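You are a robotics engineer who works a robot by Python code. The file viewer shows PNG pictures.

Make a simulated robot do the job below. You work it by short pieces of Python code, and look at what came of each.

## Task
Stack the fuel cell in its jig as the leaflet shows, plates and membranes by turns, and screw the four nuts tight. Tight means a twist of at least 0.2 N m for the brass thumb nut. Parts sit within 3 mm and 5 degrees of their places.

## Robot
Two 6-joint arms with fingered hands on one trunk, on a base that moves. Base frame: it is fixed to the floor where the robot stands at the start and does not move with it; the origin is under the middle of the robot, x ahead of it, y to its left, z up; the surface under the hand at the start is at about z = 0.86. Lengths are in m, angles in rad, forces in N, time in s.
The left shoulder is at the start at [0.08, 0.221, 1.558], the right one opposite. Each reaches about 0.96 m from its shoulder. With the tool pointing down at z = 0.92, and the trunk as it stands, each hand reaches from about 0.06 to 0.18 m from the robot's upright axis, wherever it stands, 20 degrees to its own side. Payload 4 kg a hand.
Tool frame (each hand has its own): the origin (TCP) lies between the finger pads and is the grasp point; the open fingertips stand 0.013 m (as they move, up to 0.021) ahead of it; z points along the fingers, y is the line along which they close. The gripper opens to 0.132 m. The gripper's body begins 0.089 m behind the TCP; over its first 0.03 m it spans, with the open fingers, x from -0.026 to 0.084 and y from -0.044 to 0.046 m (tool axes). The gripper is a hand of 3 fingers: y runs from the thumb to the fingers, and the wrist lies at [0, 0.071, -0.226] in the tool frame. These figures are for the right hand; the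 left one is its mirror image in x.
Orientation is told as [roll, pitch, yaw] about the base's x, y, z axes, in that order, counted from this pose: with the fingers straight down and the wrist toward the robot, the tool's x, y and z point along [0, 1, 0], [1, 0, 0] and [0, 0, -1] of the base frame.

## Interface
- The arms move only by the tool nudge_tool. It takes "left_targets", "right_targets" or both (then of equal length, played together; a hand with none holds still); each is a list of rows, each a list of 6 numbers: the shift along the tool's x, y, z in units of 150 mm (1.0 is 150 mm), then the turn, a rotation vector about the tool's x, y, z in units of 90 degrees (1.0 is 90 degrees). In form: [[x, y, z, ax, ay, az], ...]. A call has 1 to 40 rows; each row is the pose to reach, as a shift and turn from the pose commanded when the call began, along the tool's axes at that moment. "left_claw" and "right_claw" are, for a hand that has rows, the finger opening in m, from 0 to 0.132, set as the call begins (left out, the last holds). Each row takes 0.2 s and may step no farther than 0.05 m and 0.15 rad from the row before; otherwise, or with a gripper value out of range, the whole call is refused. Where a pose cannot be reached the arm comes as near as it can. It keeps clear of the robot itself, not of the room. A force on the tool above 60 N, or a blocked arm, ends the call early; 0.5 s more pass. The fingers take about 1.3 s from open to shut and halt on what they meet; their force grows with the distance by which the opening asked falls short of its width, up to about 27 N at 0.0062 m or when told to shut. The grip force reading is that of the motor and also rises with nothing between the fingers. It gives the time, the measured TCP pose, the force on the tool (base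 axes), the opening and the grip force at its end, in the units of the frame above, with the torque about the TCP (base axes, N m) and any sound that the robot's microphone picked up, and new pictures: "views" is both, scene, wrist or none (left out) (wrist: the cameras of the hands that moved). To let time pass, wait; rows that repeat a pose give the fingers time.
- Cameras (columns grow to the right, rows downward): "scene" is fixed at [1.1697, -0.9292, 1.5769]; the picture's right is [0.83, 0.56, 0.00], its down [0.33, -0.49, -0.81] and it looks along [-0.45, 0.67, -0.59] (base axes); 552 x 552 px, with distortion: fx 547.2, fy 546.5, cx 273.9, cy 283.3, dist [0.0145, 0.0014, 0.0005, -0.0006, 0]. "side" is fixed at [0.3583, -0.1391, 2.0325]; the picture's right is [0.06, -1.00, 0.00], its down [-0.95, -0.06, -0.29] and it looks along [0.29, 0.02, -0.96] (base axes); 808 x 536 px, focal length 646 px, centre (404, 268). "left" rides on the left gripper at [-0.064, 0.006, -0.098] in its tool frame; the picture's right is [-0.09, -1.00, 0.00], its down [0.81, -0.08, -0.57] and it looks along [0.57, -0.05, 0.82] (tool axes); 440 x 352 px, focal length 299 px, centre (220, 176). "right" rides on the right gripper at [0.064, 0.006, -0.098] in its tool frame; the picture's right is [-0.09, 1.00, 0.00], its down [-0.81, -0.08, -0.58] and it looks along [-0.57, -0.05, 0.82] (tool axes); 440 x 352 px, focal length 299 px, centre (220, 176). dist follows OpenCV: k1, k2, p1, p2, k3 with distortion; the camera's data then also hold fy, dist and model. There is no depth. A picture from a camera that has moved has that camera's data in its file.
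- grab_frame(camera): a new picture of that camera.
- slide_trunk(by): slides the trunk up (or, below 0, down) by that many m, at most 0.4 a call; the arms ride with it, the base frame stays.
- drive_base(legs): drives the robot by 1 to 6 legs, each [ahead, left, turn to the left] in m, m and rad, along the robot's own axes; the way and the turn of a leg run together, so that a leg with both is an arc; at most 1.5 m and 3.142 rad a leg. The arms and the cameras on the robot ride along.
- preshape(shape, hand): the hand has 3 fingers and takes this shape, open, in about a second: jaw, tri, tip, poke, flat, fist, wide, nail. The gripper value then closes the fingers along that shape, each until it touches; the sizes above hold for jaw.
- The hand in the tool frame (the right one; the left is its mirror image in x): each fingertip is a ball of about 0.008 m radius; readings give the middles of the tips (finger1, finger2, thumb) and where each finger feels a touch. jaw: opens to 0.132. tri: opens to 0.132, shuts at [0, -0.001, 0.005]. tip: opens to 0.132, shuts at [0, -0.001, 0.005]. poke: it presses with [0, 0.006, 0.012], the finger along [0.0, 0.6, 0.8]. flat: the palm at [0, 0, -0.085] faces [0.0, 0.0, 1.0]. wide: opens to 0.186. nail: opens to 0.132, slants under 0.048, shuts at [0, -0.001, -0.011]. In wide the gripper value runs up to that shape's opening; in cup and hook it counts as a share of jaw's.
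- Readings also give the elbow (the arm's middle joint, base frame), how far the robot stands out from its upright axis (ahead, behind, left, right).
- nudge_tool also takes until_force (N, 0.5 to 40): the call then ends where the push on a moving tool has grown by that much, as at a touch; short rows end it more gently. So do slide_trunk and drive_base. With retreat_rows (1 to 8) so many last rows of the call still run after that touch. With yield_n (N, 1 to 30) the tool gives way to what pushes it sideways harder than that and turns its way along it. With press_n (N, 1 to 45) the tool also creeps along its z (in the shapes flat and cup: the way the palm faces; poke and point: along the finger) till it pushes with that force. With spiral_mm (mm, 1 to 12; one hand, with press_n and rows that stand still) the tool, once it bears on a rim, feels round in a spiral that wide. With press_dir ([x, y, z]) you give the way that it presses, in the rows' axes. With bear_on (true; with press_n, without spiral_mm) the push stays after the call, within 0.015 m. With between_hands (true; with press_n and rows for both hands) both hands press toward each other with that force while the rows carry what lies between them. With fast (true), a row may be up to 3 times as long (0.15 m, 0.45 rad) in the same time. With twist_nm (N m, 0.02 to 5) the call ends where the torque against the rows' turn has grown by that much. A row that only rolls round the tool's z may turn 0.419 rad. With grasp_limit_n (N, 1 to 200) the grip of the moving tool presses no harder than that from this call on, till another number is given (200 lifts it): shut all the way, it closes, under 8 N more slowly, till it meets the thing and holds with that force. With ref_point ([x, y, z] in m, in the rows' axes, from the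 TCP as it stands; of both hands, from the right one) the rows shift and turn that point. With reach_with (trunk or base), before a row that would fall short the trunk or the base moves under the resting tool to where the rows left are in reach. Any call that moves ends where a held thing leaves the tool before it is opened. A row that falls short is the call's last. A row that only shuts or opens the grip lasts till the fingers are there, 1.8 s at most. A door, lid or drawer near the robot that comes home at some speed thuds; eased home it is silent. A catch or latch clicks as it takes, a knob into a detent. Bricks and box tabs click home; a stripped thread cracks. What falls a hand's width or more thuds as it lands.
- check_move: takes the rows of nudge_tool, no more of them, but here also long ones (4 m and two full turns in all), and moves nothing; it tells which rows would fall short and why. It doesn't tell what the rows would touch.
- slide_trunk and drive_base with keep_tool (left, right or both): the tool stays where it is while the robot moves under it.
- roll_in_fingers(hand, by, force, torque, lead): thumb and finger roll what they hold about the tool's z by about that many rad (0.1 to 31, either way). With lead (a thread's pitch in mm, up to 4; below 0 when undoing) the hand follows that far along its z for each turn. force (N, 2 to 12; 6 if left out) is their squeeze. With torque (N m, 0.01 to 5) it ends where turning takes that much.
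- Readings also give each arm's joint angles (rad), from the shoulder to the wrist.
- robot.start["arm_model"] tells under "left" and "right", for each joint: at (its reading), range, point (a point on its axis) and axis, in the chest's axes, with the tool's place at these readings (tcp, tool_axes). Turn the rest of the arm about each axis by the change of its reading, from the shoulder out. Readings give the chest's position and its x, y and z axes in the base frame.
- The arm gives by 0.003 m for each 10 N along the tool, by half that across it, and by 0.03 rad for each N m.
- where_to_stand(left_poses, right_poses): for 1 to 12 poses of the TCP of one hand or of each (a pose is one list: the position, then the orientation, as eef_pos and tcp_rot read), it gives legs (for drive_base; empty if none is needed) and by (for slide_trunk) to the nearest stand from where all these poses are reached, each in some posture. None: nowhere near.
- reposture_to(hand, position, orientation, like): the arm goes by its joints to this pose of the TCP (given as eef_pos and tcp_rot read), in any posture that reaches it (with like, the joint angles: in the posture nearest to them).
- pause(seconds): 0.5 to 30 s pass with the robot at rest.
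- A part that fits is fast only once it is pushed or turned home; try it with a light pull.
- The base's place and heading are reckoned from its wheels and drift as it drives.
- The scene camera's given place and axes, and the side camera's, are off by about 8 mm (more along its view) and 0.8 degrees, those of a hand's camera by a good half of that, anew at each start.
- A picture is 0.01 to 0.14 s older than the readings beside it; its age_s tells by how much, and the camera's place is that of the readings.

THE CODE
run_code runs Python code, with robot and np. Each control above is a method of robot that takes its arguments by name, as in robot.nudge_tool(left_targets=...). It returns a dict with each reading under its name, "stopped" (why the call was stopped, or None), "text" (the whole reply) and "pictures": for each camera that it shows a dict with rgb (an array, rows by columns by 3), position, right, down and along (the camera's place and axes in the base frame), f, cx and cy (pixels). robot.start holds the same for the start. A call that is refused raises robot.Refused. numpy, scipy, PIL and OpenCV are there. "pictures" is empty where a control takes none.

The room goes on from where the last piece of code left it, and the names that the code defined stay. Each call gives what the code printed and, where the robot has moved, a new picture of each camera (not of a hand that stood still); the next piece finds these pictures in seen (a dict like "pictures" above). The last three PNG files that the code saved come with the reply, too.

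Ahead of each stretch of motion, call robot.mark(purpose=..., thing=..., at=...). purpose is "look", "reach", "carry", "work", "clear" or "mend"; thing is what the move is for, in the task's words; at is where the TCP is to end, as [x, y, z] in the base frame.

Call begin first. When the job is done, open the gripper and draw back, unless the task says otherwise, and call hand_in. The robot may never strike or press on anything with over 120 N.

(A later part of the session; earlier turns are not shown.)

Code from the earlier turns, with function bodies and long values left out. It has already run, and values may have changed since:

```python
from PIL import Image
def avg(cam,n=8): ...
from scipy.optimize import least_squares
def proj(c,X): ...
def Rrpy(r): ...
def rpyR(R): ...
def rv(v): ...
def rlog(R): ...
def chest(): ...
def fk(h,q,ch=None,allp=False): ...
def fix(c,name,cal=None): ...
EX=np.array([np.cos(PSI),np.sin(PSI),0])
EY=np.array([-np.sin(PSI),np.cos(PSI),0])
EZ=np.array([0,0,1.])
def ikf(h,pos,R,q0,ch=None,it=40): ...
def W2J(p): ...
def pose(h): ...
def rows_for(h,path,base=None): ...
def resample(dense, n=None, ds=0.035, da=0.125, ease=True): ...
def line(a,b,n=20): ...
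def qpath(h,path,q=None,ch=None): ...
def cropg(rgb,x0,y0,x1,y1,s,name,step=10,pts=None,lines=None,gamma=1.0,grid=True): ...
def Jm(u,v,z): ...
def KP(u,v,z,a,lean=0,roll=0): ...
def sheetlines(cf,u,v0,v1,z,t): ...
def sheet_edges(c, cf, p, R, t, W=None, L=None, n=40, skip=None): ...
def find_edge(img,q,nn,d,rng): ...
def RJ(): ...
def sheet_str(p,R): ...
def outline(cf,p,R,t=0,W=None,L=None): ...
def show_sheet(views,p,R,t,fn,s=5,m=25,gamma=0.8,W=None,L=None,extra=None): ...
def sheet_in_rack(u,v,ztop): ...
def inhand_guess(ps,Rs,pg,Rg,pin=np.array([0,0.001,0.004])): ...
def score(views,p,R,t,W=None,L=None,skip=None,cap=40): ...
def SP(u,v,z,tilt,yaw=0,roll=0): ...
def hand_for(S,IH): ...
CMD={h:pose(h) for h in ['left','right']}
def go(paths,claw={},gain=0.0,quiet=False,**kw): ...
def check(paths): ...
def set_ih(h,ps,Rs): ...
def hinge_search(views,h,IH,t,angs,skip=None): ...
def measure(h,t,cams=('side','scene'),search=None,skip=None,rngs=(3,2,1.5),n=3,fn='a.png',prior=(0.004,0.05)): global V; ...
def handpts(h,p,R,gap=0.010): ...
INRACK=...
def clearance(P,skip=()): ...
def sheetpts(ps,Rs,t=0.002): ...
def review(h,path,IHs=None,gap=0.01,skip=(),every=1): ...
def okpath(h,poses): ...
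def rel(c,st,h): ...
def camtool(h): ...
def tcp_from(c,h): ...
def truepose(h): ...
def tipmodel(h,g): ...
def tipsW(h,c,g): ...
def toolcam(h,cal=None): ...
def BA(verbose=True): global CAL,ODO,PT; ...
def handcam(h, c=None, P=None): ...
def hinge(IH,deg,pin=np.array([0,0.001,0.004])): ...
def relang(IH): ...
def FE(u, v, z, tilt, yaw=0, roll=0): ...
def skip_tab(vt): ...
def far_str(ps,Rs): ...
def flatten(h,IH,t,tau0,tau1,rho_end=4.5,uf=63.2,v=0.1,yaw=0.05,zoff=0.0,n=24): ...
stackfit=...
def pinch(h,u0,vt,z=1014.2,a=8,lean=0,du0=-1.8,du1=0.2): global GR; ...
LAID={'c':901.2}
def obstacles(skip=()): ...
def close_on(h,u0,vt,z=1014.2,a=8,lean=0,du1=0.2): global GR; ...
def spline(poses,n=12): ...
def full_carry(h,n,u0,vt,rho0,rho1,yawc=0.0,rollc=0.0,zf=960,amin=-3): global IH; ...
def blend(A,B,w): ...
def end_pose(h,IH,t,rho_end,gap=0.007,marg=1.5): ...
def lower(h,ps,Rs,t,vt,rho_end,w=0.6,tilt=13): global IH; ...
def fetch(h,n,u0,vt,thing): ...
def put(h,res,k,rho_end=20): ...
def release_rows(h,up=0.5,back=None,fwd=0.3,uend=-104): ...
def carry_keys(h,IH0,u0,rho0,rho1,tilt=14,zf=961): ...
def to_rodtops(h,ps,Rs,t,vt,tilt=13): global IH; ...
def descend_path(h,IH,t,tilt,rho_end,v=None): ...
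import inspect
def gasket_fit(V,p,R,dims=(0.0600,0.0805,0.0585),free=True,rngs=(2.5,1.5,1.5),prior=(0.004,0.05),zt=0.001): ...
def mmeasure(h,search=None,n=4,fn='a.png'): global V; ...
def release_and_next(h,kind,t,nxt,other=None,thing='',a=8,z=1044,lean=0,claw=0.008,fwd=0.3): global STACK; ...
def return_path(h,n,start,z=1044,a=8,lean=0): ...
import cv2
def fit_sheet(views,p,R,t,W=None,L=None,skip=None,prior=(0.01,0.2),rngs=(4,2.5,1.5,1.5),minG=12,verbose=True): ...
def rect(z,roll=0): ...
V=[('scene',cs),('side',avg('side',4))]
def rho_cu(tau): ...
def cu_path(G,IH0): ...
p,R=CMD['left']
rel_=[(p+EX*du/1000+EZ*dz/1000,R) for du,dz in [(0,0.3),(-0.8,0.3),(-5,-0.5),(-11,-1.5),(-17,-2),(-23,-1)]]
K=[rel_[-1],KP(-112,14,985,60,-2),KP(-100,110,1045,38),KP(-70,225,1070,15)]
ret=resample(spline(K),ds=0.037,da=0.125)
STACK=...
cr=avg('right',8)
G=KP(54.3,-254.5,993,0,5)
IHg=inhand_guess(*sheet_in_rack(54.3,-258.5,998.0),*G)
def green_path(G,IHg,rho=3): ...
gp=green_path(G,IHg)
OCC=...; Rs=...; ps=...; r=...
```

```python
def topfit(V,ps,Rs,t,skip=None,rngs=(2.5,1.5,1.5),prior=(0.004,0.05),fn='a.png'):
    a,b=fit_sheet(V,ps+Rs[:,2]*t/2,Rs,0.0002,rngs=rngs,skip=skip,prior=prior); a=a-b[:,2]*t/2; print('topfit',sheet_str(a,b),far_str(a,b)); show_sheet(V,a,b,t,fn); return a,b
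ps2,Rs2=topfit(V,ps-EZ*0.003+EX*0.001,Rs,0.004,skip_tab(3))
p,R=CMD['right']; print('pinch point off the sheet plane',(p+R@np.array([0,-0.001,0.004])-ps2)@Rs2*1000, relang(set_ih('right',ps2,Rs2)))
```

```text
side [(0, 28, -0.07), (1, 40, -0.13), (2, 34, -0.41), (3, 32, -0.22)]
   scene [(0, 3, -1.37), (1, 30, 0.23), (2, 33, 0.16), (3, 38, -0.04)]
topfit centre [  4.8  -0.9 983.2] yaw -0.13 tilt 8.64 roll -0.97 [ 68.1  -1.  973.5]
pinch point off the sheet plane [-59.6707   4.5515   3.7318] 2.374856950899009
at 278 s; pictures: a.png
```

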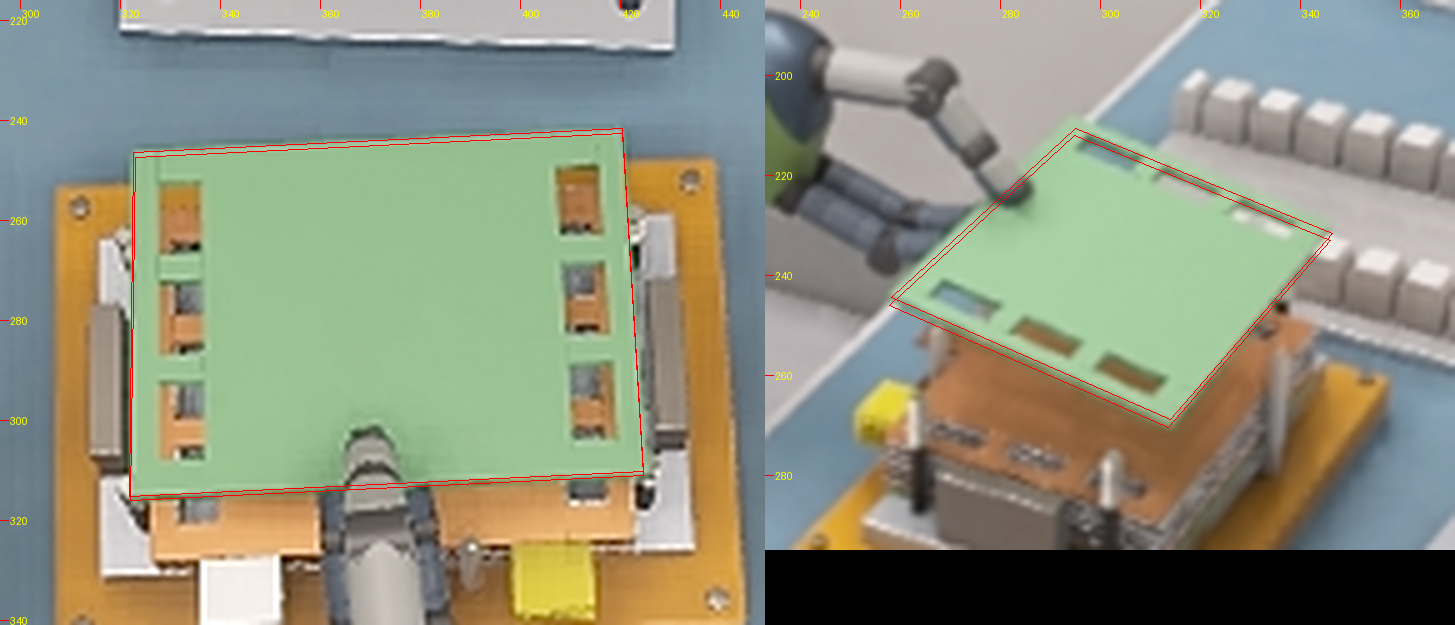

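```python
def greenviews(V):
    out=[]
    for name,c in V:
        im=c['fl']; g=(im[...,1]-0.5*(im[...,0]+im[...,2]))/(im.sum(2)/3+20); g=np.clip(g,0,0.16)/0.16*200
        d=dict(c); d['fl']=np.repeat(g[...,None],3,2); out.append((name,d))
    return out
GV=greenviews(V)
im=np.hstack([np.array(cropg(GV[0][1]['fl'],310,230,440,330,5,None)),np.array(cropg(GV[1][1]['fl'],245,195,360,295,5,None))]); Image.fromarray(im).save('b.png')
ps3,Rs3=fit_sheet(GV,ps-EZ*0.001,Rs,0.004,rngs=(1.5,1.2,1.2),skip=skip_tab(3),prior=(0.004,0.05)); print(sheet_str(ps3,Rs3),far_str(ps3,Rs3)); show_sheet(V,ps3,Rs3,0.004,'a.png')
print((p+R@np.array([0,-0.001,0.004])-ps3)@Rs3*1000, relang(set_ih('right',ps3,Rs3)))
```

```text
side [(0, 0, -1.55), (1, 40, -0.1), (2, 0, -1.47), (3, 37, -0.09)]
   scene [(0, 1, -1.39), (1, 39, -0.06), (2, 40, 0.01), (3, 40, -0.03)]
centre [  6.4  -2.6 987.1] yaw 0.66 tilt 10.28 roll 1.53 [ 69.3  -1.9 975.7]
[-60.4639   7.102   -2.3949] 0.7296072637312505
at 278 s; pictures: b.png, a.png
```

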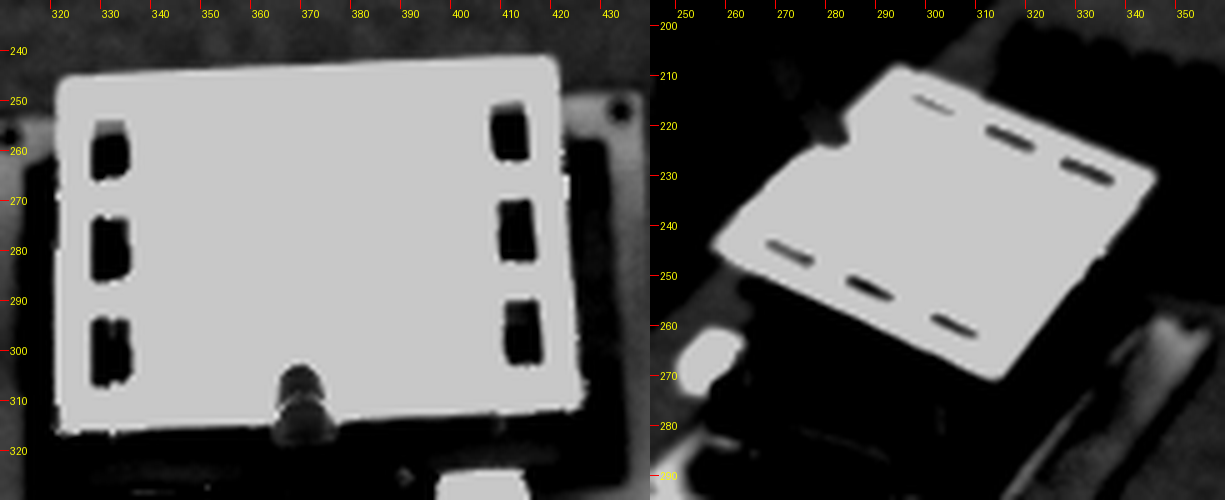

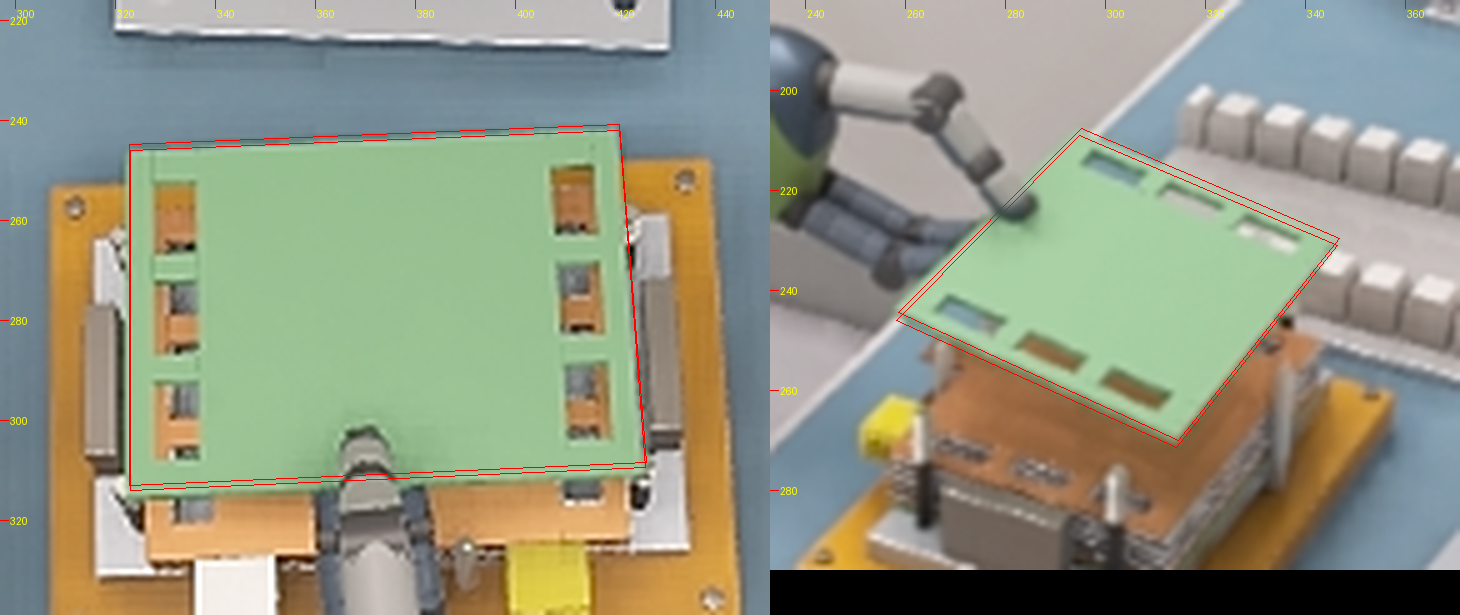

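```python
def fit_dil(views,p,R,t,W=None,L=None,skip=None,prior=(0.004,0.05),rngs=(2,1.5,1.2),minG=20,d0=0.6):
    p=np.array(p,float);R=R.copy();p00,R00=p.copy(),R.copy(); dl=np.full(len(views),d0)
    for rng in rngs:
        M=[]
        for i,(name,c) in enumerate(views):
            cf=fix(c,name); img=c['fl']; Xs=[];Ns=[];Qs=[];Ks=[]
            for k,X,nn,d in sheet_edges(c,cf,p,R,t,W,L,skip=(lambda k,X:skip(name,k,X)) if skip else None):
                q=proj(cf,p+R@X)[0]+nn*dl[i]
                if name in OCC and cv2.pointPolygonTest(OCC[name],(float(q[0]),float(q[1])),False)>=0: continue
                s,g=find_edge(img,q,nn,d,rng)
                if g>minG: Xs.append(X);Ns.append(nn);Qs.append(q+nn*s);Ks.append(k)
            M.append((name,cf,np.array(Xs),np.array(Ns),np.array(Qs),np.array(Ks)))
        def res(x): return [((proj(cf,p+x[:3]+Xs@(rv(x[3:6])@R).T)-Qs)*Ns).sum(1)+dl[i]+x[6+i] for i,(_,cf,Xs,Ns,Qs,Ks) in enumerate(M)]
        def f(x): return np.r_[np.concatenate(res(x))/0.3,(p+x[:3]-p00)/prior[0],rlog(rv(x[3:6])@R@R00.T)/prior[1],(dl+x[6:]-d0)/0.5]
        s=least_squares(f,np.zeros(6+len(views)),loss='cauchy',f_scale=rng,x_scale=[.001]*3+[.01]*3+[1]*len(views))
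        E=res(s.x); p=p+s.x[:3]; R=rv(s.x[3:6])@R; dl=dl+s.x[6:]
    for m,e in zip(M,E): print('  ',m[0],[(k,int((np.abs(e[m[5]==k])<0.7).sum()),round(float(np.median(e[m[5]==k])),2)) for k in range(4) if (m[5]==k).any()])
    print('dil',dl.round(2),sheet_str(p,R),far_str(p,R)); return p,R
def greenviews(V):
    out=[]
    for name,c in V:
        im=c['fl']; g=np.minimum(im[...,1]-im[...,0],im[...,1]-im[...,2]+8); g=np.clip(g,-5,32)*6
        d=dict(c); d['fl']=np.repeat(g[...,None],3,2); out.append((name,d))
    return out
GV=greenviews(V)
ps3,Rs3=fit_dil(GV,ps-EZ*0.001,Rs,0.004,skip=skip_tab(3),d0=0.1); show_sheet(V,ps3,Rs3,0.004,'a.png')
print((p+R@np.array([0,-0.001,0.004])-ps3)@Rs3*1000, relang(set_ih('right',ps3,Rs3)))
```

```text
side [(0, 23, 0.07), (1, 40, -0.08), (2, 36, -0.01), (3, 35, 0.06)]
   scene [(0, 28, -0.13), (1, 40, -0.02), (2, 40, 0.13), (3, 34, -0.01)]
dil [0.34 0.25] centre [  4.5  -1.3 987.8] yaw 0.25 tilt 10.03 roll -0.03 [ 67.5  -1.1 976.7]
[-58.5825   5.4274  -2.347 ] 0.9774146266199889
at 278 s; pictures: a.png
```

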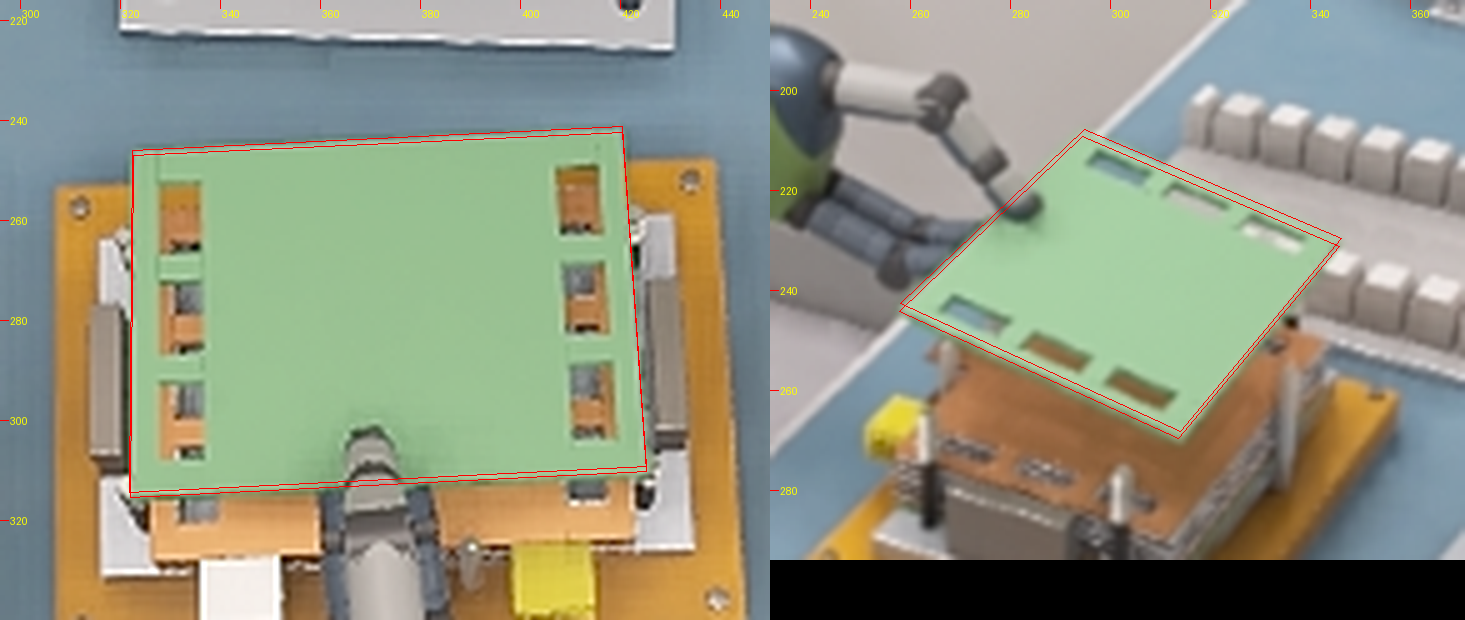

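```python
ps,Rs=SP(4.8,-1.1,986.6,10.1,0.35,-0.1)
IH=set_ih('right',ps,Rs); tg=hand_for(FE(62.2,0.15,953.5,13,0.25),IH)
r=go({'right':resample(line(CMD['right'],tg),n=4)+[tg]})
def gmeasure(search=None):
    global V
    V=[(c,avg(c,5)) for c in ('side','scene')]; p,R=CMD['right']; g=(p+R@IH[0],R@IH[1]); print('expected',sheet_str(*g))
    if search is not None: g=hinge_search(greenviews(V),'right',IH,0.004,search,skip_tab(3))
    a,b=fit_sheet(V,*g,0.004,rngs=(2,1.5),skip=skip_tab(3),prior=(0.004,0.05)); print('plain',sheet_str(a,b),far_str(a,b))
    a,b=fit_dil(greenviews(V),*g,0.004,skip=skip_tab(3),d0=0.3); show_sheet(V,a,b,0.004,'a.png'); return a,b
ps,Rs=gmeasure()
```

```text
t 279.4 stopped: None
  right J [-61.1   5.3 979. ] err [ 1.   0.7 -1. ] [-0.2  -0.05 -0.15] F [-0.3, -0.6, -0.6] M [-0.04, 0.08, 0.02] gap 0.0009 grip 26.9 q [ 0.18 -0.33  1.99  2.43 -0.5   0.83]
  | right_touch: [[0.0116, 0.001, 0.0042], [-0.0105, 0.0009, 0.0049], [-0.0004, -0.0031, 0.0033]]
expected centre [ -0.2  -0.1 967.9] yaw 0.25 tilt 13.00 roll 0.00
   side [(0, 26, -0.17), (1, 40, -0.04), (2, 31, -0.06), (3, 40, -0.03)]
   scene [(0, 24, -0.01), (1, 40, -0.1), (2, 27, 0.04), (3, 40, 0.08)]
plain centre [ -0.4  -0.3 968. ] yaw 0.55 tilt 12.90 roll -0.23 [ 62.    0.3 953.7]
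   side [(0, 28, 0.03), (1, 40, 0.16), (2, 39, -0.04), (3, 38, -0.18)]
   scene [(0, 28, -0.02), (1, 40, -0.11), (2, 40, -0.03), (3, 33, 0.13)]
dil [0.18 0.13] centre [ -1.   -0.5 967.8] yaw 0.50 tilt 13.84 roll 0.45 [ 61.1   0.  952.5]
at 279 s; pictures: scene, right, side, a.png
```

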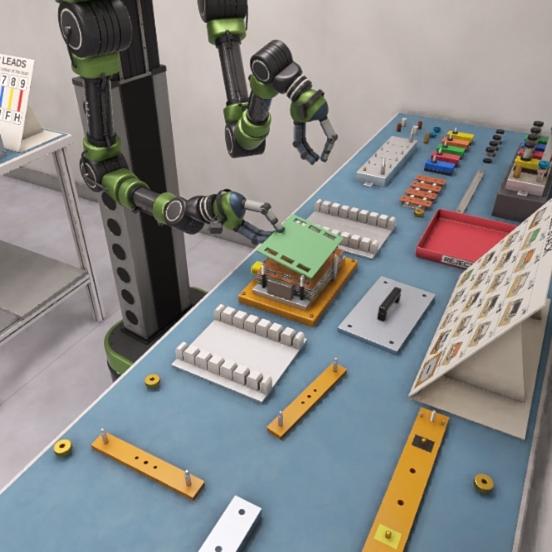

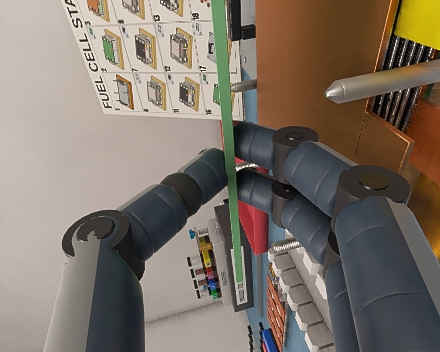

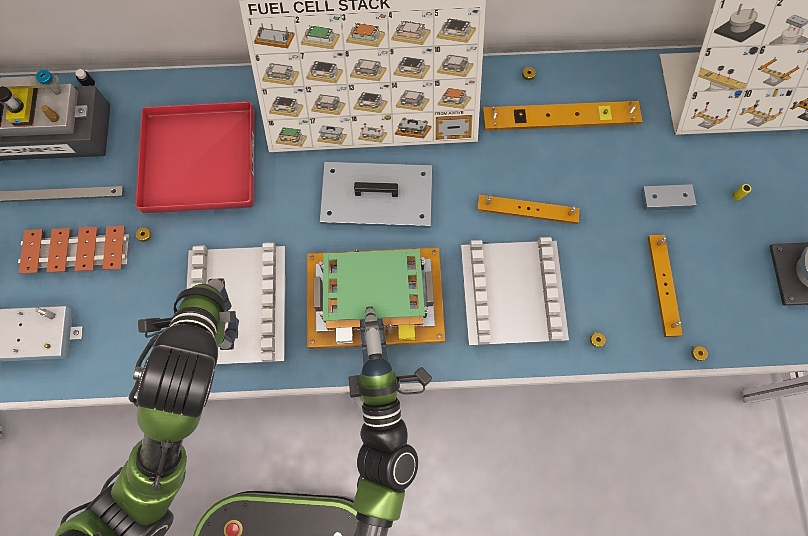

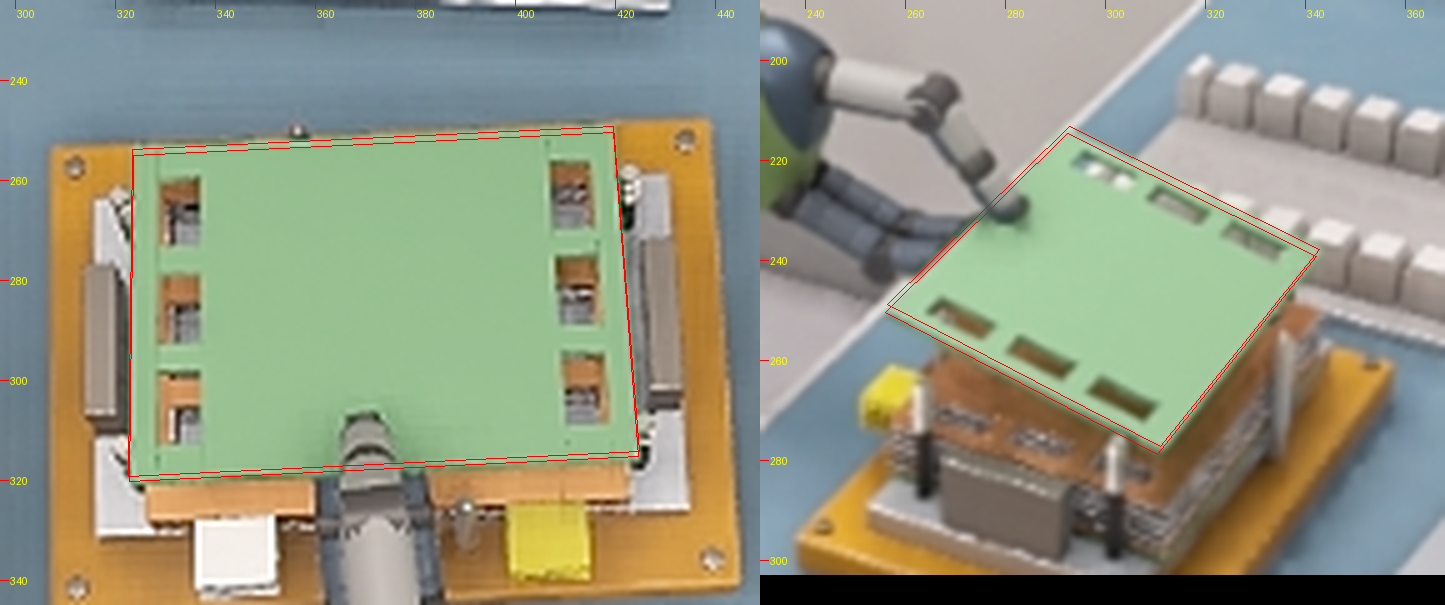

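```python
IH=blend(IH,set_ih('right',*SP(-0.6,-0.4,967.8,13.2,0.5,0)),0.6)
for rho in (10,14,18):
    tau,P,c=end_pose('right',IH,4.0,rho,gap=0.009); print(rho,tau,(W2J(P[0])*1000).round(1),c,clearance(handpts('right',*P,0.004)),clearance(handpts('right',*P,0.010)),qpath('right',[P]).round(2))
```

```text
10 14.25 [-59.4   4.8 957.8] (1.8, 'laidtab_c') (3.6, 'laidtab_c') (1.5, 'laidtab_c') [[ 0.17 -0.31  2.04  1.93 -0.36  1.31  0.  ]]
14 13.5 [-59.6   4.8 956.5] (1.9, 'laidtab_c') (3.7, 'laidtab_c') (1.5, 'laidtab_c') [[ 0.17 -0.3   2.07  1.68 -0.35  1.56  0.  ]]
18 12.75 [-59.8   4.8 955.1] (1.8, 'laidtab_c') (3.6, 'laidtab_c') (1.4, 'laidtab_c') [[ 0.17 -0.29  2.09  1.41 -0.35  1.82  0.  ]]
at 279 s; pictures: none, as the robot has not moved
```

```python
r0=relang(IH); print(r0)
D=[CMD['right'],hand_for(FE(62.2,0.0,951.5,13,0.2),IH),hand_for(FE(62.2,0.0,936,14.5,0.2),IH),hand_for(FE(62.6,0.0,STACK+2.3,15.5,0.2),IH)]
path=[D[1]]+resample(line(D[1],D[2]),n=3,ease=False)+resample(line(D[2],D[3]),n=2,ease=False)
for s in (0.5,1.0): path.append(hand_for(FE(62.6+0.7*s,0.0,STACK+1.8,15.5,0.2),hinge(IH,(11-r0)*s)))
review('right',path,gap=0.003)
if check({'right':path}):
    r=go({'right':path},until_force=4); IH=hinge(IH,11-relang(IH))
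    ps,Rs=gmeasure(np.arange(-3,8,1))
```

```text
0.7892025654325949
0 [-62.   5. 978.] [ 0.17 -0.32  1.98  2.44 -0.5   0.82] marg 0.42 j3  hand (10.0, 'pinN') 
1 [-62.   5. 974.] [ 0.17 -0.32  1.97  2.44 -0.49  0.82] marg 0.42 j3  hand (8.2, 'pinN') 
2 [-61.   5. 970.] [ 0.17 -0.32  1.97  2.43 -0.49  0.83] marg 0.43 j3  hand (7.3, 'pinN') 
3 [-61.   5. 966.] [ 0.17 -0.32  1.96  2.43 -0.49  0.83] marg 0.43 j3  hand (6.7, 'laidtab_c') 
4 [-61.   5. 963.] [ 0.17 -0.32  1.96  2.42 -0.49  0.84] marg 0.44 j3  hand (4.4, 'laidtab_c') 
5 [-60.   5. 960.] [ 0.17 -0.32  1.95  2.41 -0.48  0.85] marg 0.46 j3  hand (2.1, 'laidtab_c') 
6 [-60.   5. 960.] [ 0.17 -0.31  2.01  2.13 -0.39  1.12] marg 0.55 j2  hand (4.7, 'laidtab_c') 
7 [-59.   5. 960.] [ 0.17 -0.3   2.07  1.73 -0.34  1.51] marg 0.50 j2  hand (6.7, 'pinN') 
every row is in reach
t 282.4 stopped: None
  right J [-56.1   4.9 959.9] err [ 3.   0.  -0.5] [-0.31 -0.42 -0.16] F [-0.2, -0.6, 0.2] M [-0.03, -0.07, -0.02] gap 0.0011 grip 26.7 q [ 0.16 -0.31  2.07  1.77 -0.34  1.47]
  | right_touch: [[0.0115, 0.0004, 0.0047], [-0.0118, 0.0006, 0.0049], [0.0, -0.0024, 0.0037]]
expected centre [  1.6  -0.2 945.1] yaw 0.20 tilt 15.50 roll -0.00
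hinge angle 1
   side [(0, 24, -0.23), (1, 40, 0.13), (2, 15, -1.11), (3, 35, -0.17)]
   scene [(0, 28, -0.03), (1, 36, -0.16), (2, 29, 0.02), (3, 38, 0.17)]
plain centre [  2.3  -0.3 945.9] yaw 0.44 tilt 16.06 roll -1.03 [ 63.8   0.2 928.2]
   side [(0, 28, 0.07), (1, 39, 0.12), (2, 38, -0.06), (3, 38, -0.12)]
   scene [(0, 28, -0.02), (1, 35, -0.11), (2, 40, 0.07), (3, 27, 0.18)]
dil [0.13 0.23] centre [  1.7  -0.5 945.4] yaw 0.52 tilt 17.09 roll -0.31 [ 62.9   0.  926.5]
at 282 s; pictures: scene, right, side, a.png
```

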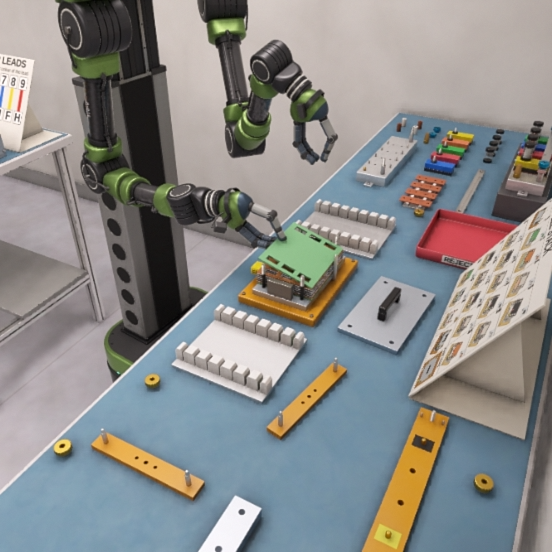

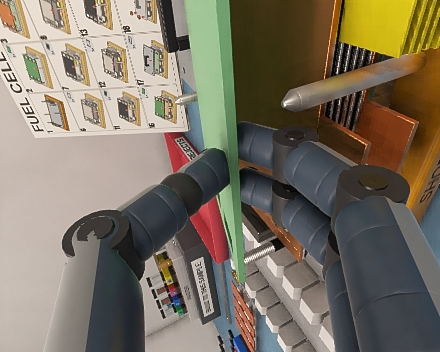

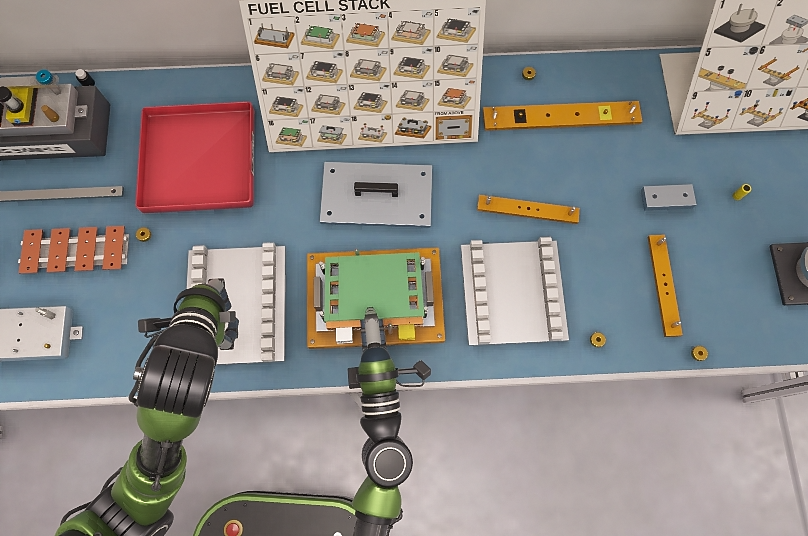

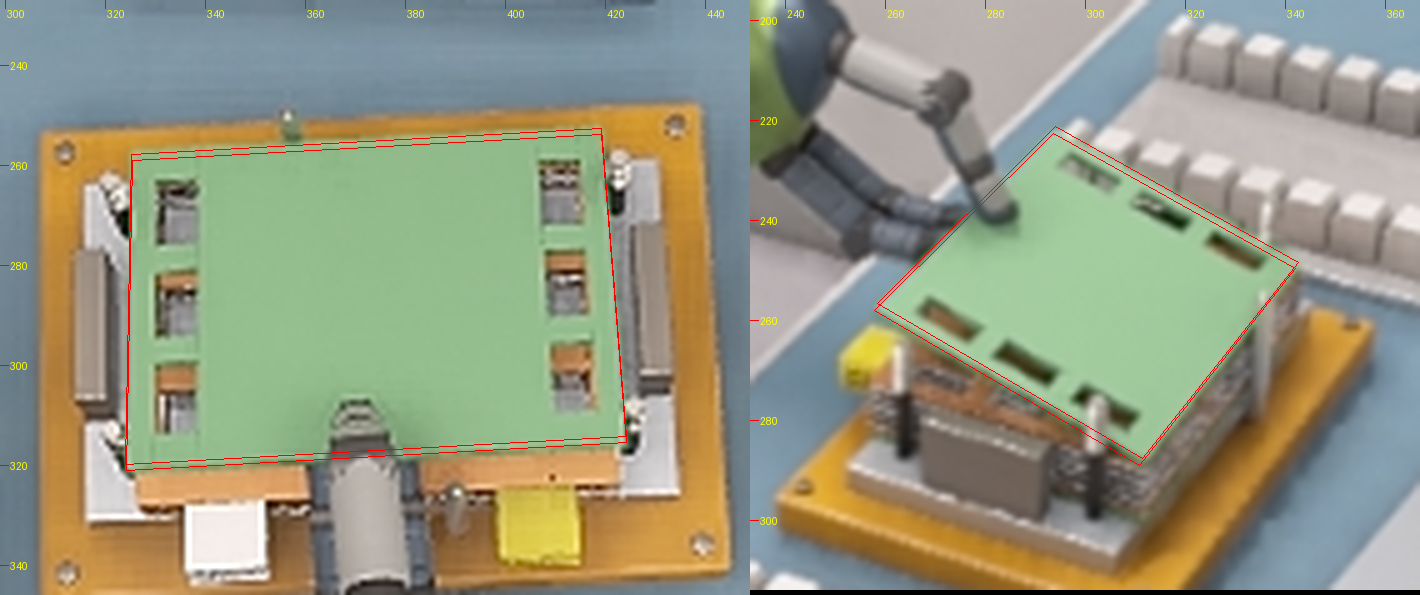

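```python
p0,R0=CMD['right']; a0=63.5
bl=lambda g: np.array([0,0.008+g/2,0.005])
B0=W2J(p0+R0@bl(0.003))*1000; print('ball',B0.round(1))
def ballpose(u,dv,z,a,g=0.015):
    R=rv(EY*np.radians(a0-a))@R0; return Jm(u,B0[1]+dv,z)-R@bl(g),R
keys=[(B0[0]+0.3,0.3,B0[2]-5.0,61),(B0[0]-0.3,0.6,B0[2]-7.5,55),(B0[0]-1.2,0.7,B0[2]-10.5,49),(B0[0]-2.2,0.7,B0[2]-13,43),(B0[0]-3.4,0.7,936.2,38),(B0[0]-4.6,0.7,935.2,34)]
st2=[ballpose(*k) for k in keys]
print(clearance(handpts('right',p0,R0,0.015)))
review('right',st2,gap=0.015)
for k,P in zip(keys,st2):
    th=W2J(P[0]+P[1]@np.array([0,-0.009-0.0075,0.004]))*1000; tau=np.degrees(np.arctan2(k[2]+8-STACK,63.7-k[0])); print(np.round(k,1),'tau %.1f'%tau,'thumb gap %.1f'%((th[2]-STACK-(63.7-th[0])*np.tan(np.radians(tau)))*np.cos(np.radians(tau))-12))
st3=[ballpose(B0[0]-7,0.7,935.2,32),ballpose(B0[0]-11,0.7,935.2,30),ballpose(B0[0]-16,0.7,935.2,29),ballpose(B0[0]-22,0.7,935.5,29),ballpose(B0[0]-29,0.7,937,30)]
review('right',st2+st3,gap=0.015,every=2)
```

```text
ball [-58.8   5.2 949.7]
(3.1, 'laidtab_c')
0 [-55.   5. 961.] [ 0.16 -0.29  2.08  1.5  -0.34  1.74] marg 0.48 j2  hand (4.3, 'laidtab_c') 
1 [-54.   6. 958.] [ 0.15 -0.26  2.12  1.05 -0.39  2.2 ] marg 0.44 j2  hand (4.0, 'laidtab_c') 
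2 [-54.   6. 954.] [ 0.14 -0.22  2.15  0.74 -0.49  2.5 ] marg 0.42 j2  hand (3.2, 'laidtab_c') 
3 [-53.   6. 951.] [ 0.13 -0.18  2.16  0.56 -0.62  2.69] marg 0.31 j5  hand (1.8, 'stack') 
4 [-53.   6. 950.] [ 0.13 -0.13  2.17  0.45 -0.74  2.79] marg 0.21 j5  hand (1.3, 'stack') 
5 [-53.   6. 948.] [ 0.12 -0.09  2.17  0.39 -0.84  2.85] marg 0.15 j5  hand (0.2, 'stack') 
[-58.5   0.3 944.7  61. ] tau 12.2 thumb gap 11.1
[-59.1   0.6 942.2  55. ] tau 11.0 thumb gap 9.8
[-60.    0.7 939.2  49. ] tau 9.6 thumb gap 8.0
[-61.    0.7 936.7  43. ] tau 8.4 thumb gap 5.7
[-62.2   0.7 936.2  38. ] tau 8.1 thumb gap 3.9
[-63.4   0.7 935.2  34. ] tau 7.6 thumb gap 2.1
0 [-55.   5. 961.] [ 0.16 -0.29  2.08  1.5  -0.34  1.74] marg 0.48 j2  hand (4.3, 'laidtab_c') 
2 [-54.   6. 954.] [ 0.14 -0.22  2.15  0.74 -0.49  2.5 ] marg 0.42 j2  hand (3.2, 'laidtab_c') 
4 [-53.   6. 950.] [ 0.13 -0.13  2.17  0.45 -0.74  2.79] marg 0.21 j5  hand (1.3, 'stack') 
6 [-55.   6. 948.] [ 0.12 -0.08  2.18  0.37 -0.89  2.88] marg 0.13 j5  hand (0.2, 'laidtab_c') 
8 [-64.   6. 947.] [ 0.12 -0.07  2.19  0.34 -0.96  2.9 ] marg 0.10 j5  hand (0.2, 'laidtab_c') 
10 [-77.   6. 949.] [ 0.13 -0.11  2.23  0.36 -0.95  2.89] marg 0.12 j5  hand (2.0, 'laidtab_c')
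at 282 s; pictures: none, as the robot has not moved
```

```python
if check({'right':st2}):
    r=go({'right':st2},claw={'right':0.015},until_force=5)
    V=[(c,avg(c,5)) for c in ('side','scene')]
    OCC={'side':np.array([(350,290),(395,290),(395,345),(350,345)],np.float32)}
    ps,Rs=fit_dil(greenviews(V),*FE(63.3,0,STACK+1.5,8,0.3),0.004,skip=skip_tab(3),d0=0.2,rngs=(3,2,1.5,1.2)); show_sheet(V,ps,Rs,0.004,'a.png'); OCC={}
```

```text
every row is in reach
t 284.2 stopped: None
  right J [-51.9   5.2 947.4] err [ 1.5 -0.4 -0.6] [   7.04    0.38 -171.73] F [0.5, 0.9, 0.3] M [0.0, -0.01, 0.03] gap 0.0155 grip 0.1 q [ 0.12 -0.1   2.18  0.39 -0.83  2.85]
  | right_touch: [-, [-0.012, 0.0127, -0.0015], -]
   side [(0, 20, 0.2), (1, 39, 0.15), (2, 39, -0.09), (3, 40, -0.17)]
   scene [(0, 20, -0.0), (1, 37, -0.06), (2, 40, -0.03), (3, 27, 0.13)]
dil [0.12 0.03] centre [ -0.6  -0.1 937. ] yaw 0.84 tilt 9.49 roll -0.13 [ 62.5   0.8 926.4]
at 284 s; pictures: scene, right, side, a.png
```

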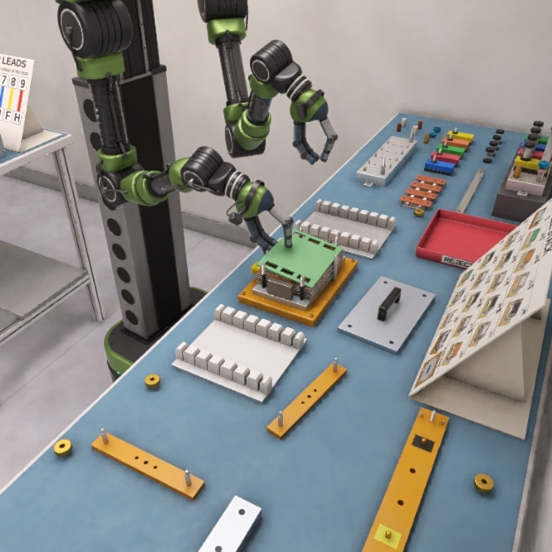

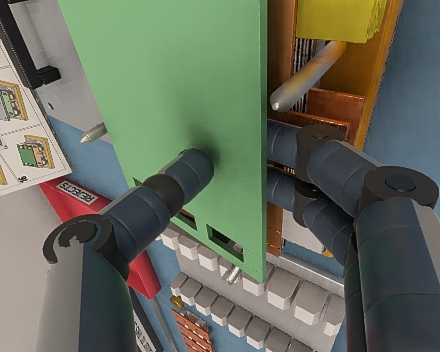

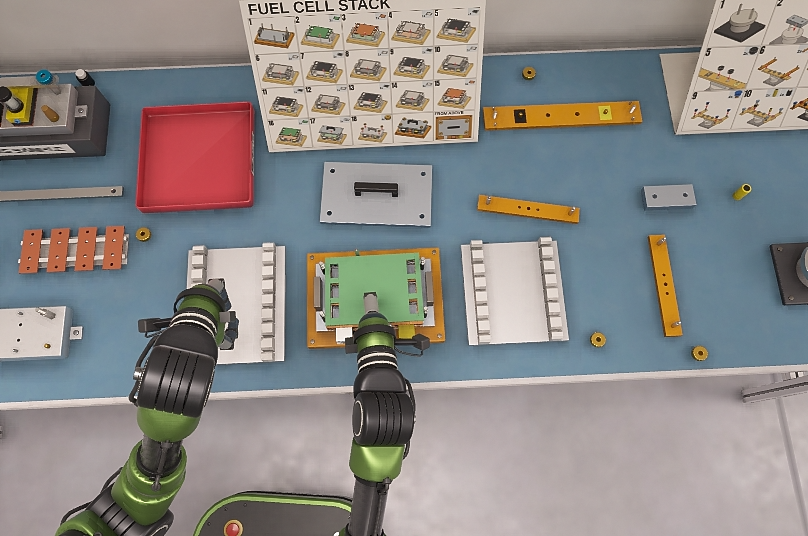

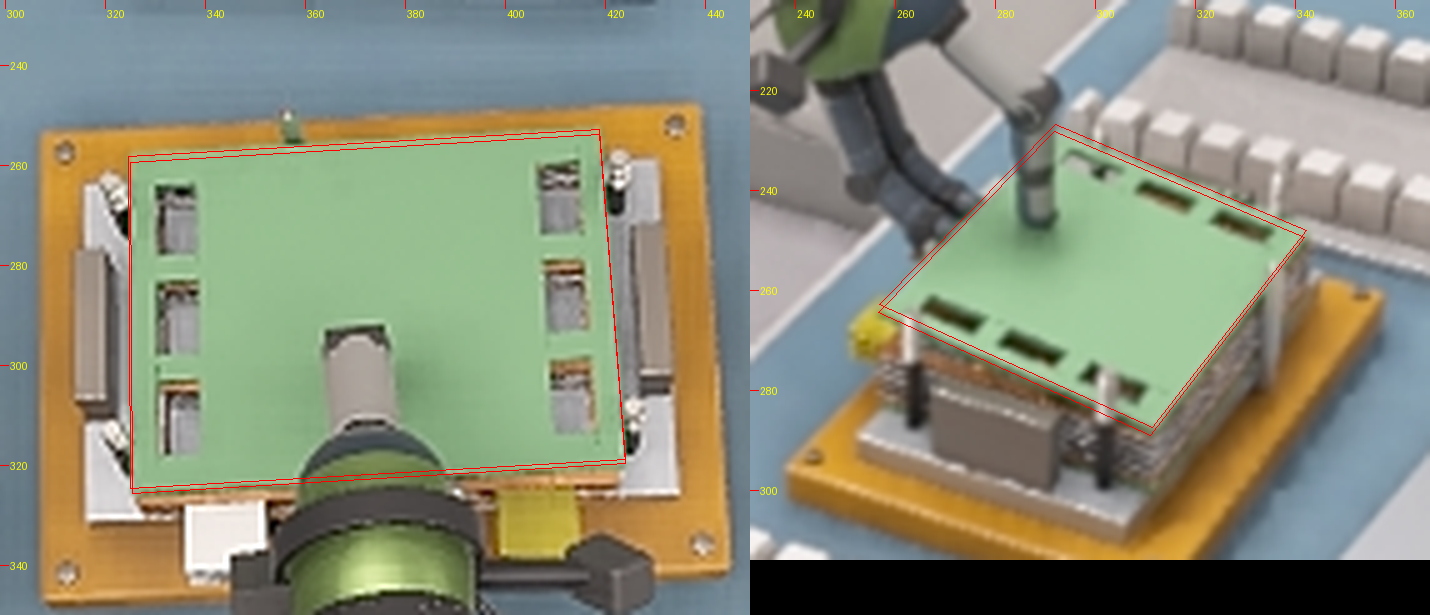

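```python
print(r['right_tcp_rot'], rpyR(CMD['right'][1]))
cr=avg('right',6); cf=handcam('right')
L=[(proj(cf,[Jm(-63.5,v,z) for v in (-60,-27,0,30,84)]),col) for z,col in [(943,(255,0,0)),(947,(255,255,0))]]
pts=proj(cf,[Jm(-69,-27,945.5),Jm(69,28,945.5),Jm(-45,90,952.3),Jm(-64,-20,STACK),Jm(-64,-50,STACK),Jm(-88,14,STACK),Jm(-88,-14,STACK)])
cropg(cr['rgb'],210,20,370,200,6,'a.png',lines=L,pts=pts,gamma=0.8)
```

```text
[-0.071, 0.593, -3.021] [-0.0606  0.5116 -0.0158]
at 284 s; pictures: a.png
```

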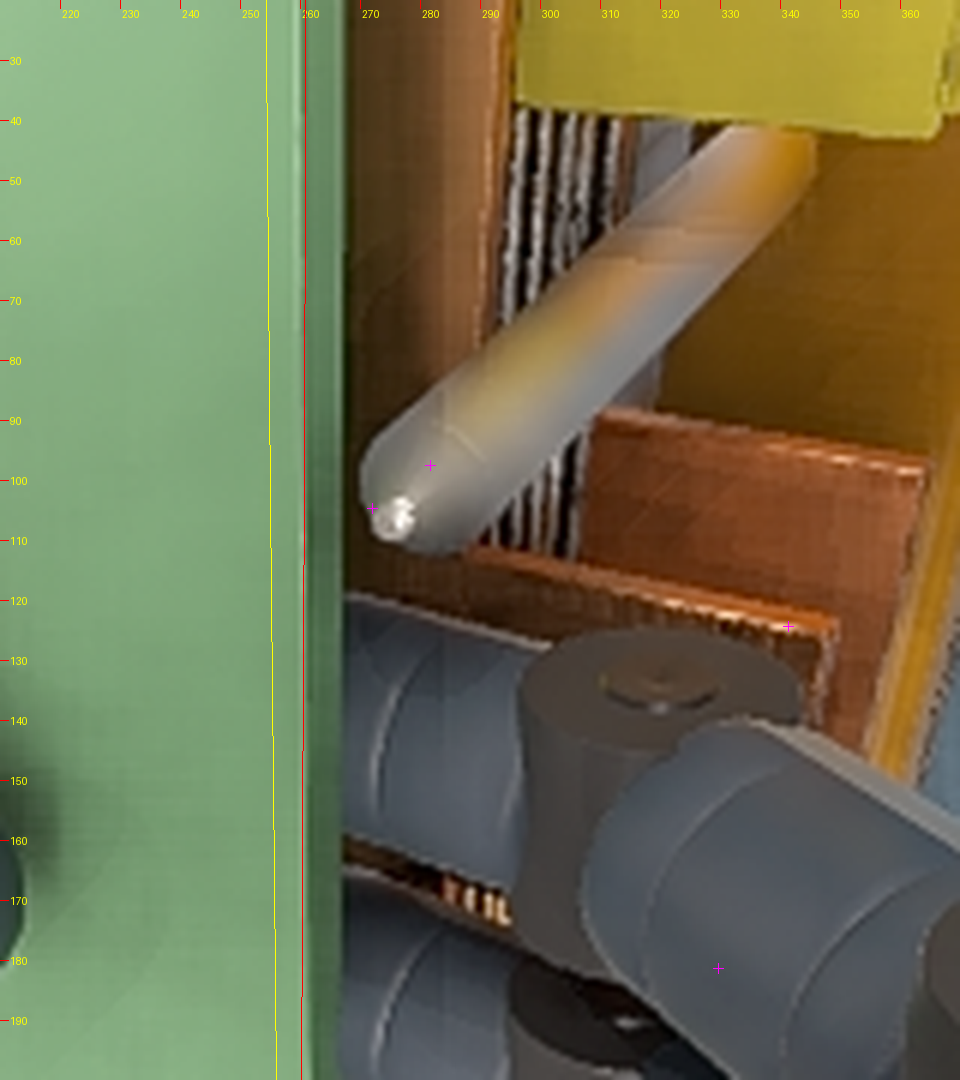

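```python
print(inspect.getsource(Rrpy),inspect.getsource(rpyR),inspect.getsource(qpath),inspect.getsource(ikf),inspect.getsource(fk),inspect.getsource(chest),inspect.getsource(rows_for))
Rg0=R0; R0=np.array([[0,1,0],[1,0,0],[0,0,-1.]]).T
print(rpyR(CMD['right'][1]), np.degrees(rlog(pose('right')[1]@CMD['right'][1].T)))
import types
used=set()
for n_,f_ in list(globals().items()):
    if isinstance(f_,types.FunctionType) and f_.__module__==go.__module__:
        used|={x for x in f_.__code__.co_names if x in globals() and not isinstance(globals()[x],(types.FunctionType,types.ModuleType))}
print(sorted(used))
cd=avg('side',6); cropg(cd['rgb'],150,340,808,536,2.2,'a.png',step=20,gamma=0.8)
cs=avg('scene',6); cropg(cs['rgb'],0,200,300,552,3.5,'b.png',step=20,gamma=0.8)
```

```text
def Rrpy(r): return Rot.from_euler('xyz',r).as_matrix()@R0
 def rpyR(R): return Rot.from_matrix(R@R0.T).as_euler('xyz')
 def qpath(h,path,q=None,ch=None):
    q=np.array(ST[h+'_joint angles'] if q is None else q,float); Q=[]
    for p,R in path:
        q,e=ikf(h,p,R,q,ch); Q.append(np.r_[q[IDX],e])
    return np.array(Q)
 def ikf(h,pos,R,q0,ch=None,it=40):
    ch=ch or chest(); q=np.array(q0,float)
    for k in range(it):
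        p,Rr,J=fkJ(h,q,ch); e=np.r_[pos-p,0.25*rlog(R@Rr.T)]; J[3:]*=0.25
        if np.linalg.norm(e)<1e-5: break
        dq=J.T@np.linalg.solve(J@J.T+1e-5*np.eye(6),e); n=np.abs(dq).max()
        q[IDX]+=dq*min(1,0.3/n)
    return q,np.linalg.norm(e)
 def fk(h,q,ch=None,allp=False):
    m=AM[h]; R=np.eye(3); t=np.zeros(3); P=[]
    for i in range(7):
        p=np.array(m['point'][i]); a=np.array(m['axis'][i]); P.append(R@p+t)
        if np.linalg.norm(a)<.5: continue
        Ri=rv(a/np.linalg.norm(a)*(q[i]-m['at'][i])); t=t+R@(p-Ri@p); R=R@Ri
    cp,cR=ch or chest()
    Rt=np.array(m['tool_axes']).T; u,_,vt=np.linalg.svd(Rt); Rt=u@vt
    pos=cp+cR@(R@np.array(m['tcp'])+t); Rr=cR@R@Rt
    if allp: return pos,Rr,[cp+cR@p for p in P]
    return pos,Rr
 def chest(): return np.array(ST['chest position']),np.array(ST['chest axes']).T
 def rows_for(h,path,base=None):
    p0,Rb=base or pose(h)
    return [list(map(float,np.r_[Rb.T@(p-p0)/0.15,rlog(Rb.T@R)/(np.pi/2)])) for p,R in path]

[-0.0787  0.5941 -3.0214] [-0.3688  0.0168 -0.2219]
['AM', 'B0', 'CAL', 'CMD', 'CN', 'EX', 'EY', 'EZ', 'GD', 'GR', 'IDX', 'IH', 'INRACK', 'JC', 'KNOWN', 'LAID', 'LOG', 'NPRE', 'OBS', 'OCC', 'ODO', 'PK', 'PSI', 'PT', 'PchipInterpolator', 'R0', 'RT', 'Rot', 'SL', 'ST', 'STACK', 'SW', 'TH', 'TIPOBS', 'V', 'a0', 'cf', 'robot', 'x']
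at 284 s; pictures: a.png, b.png
```

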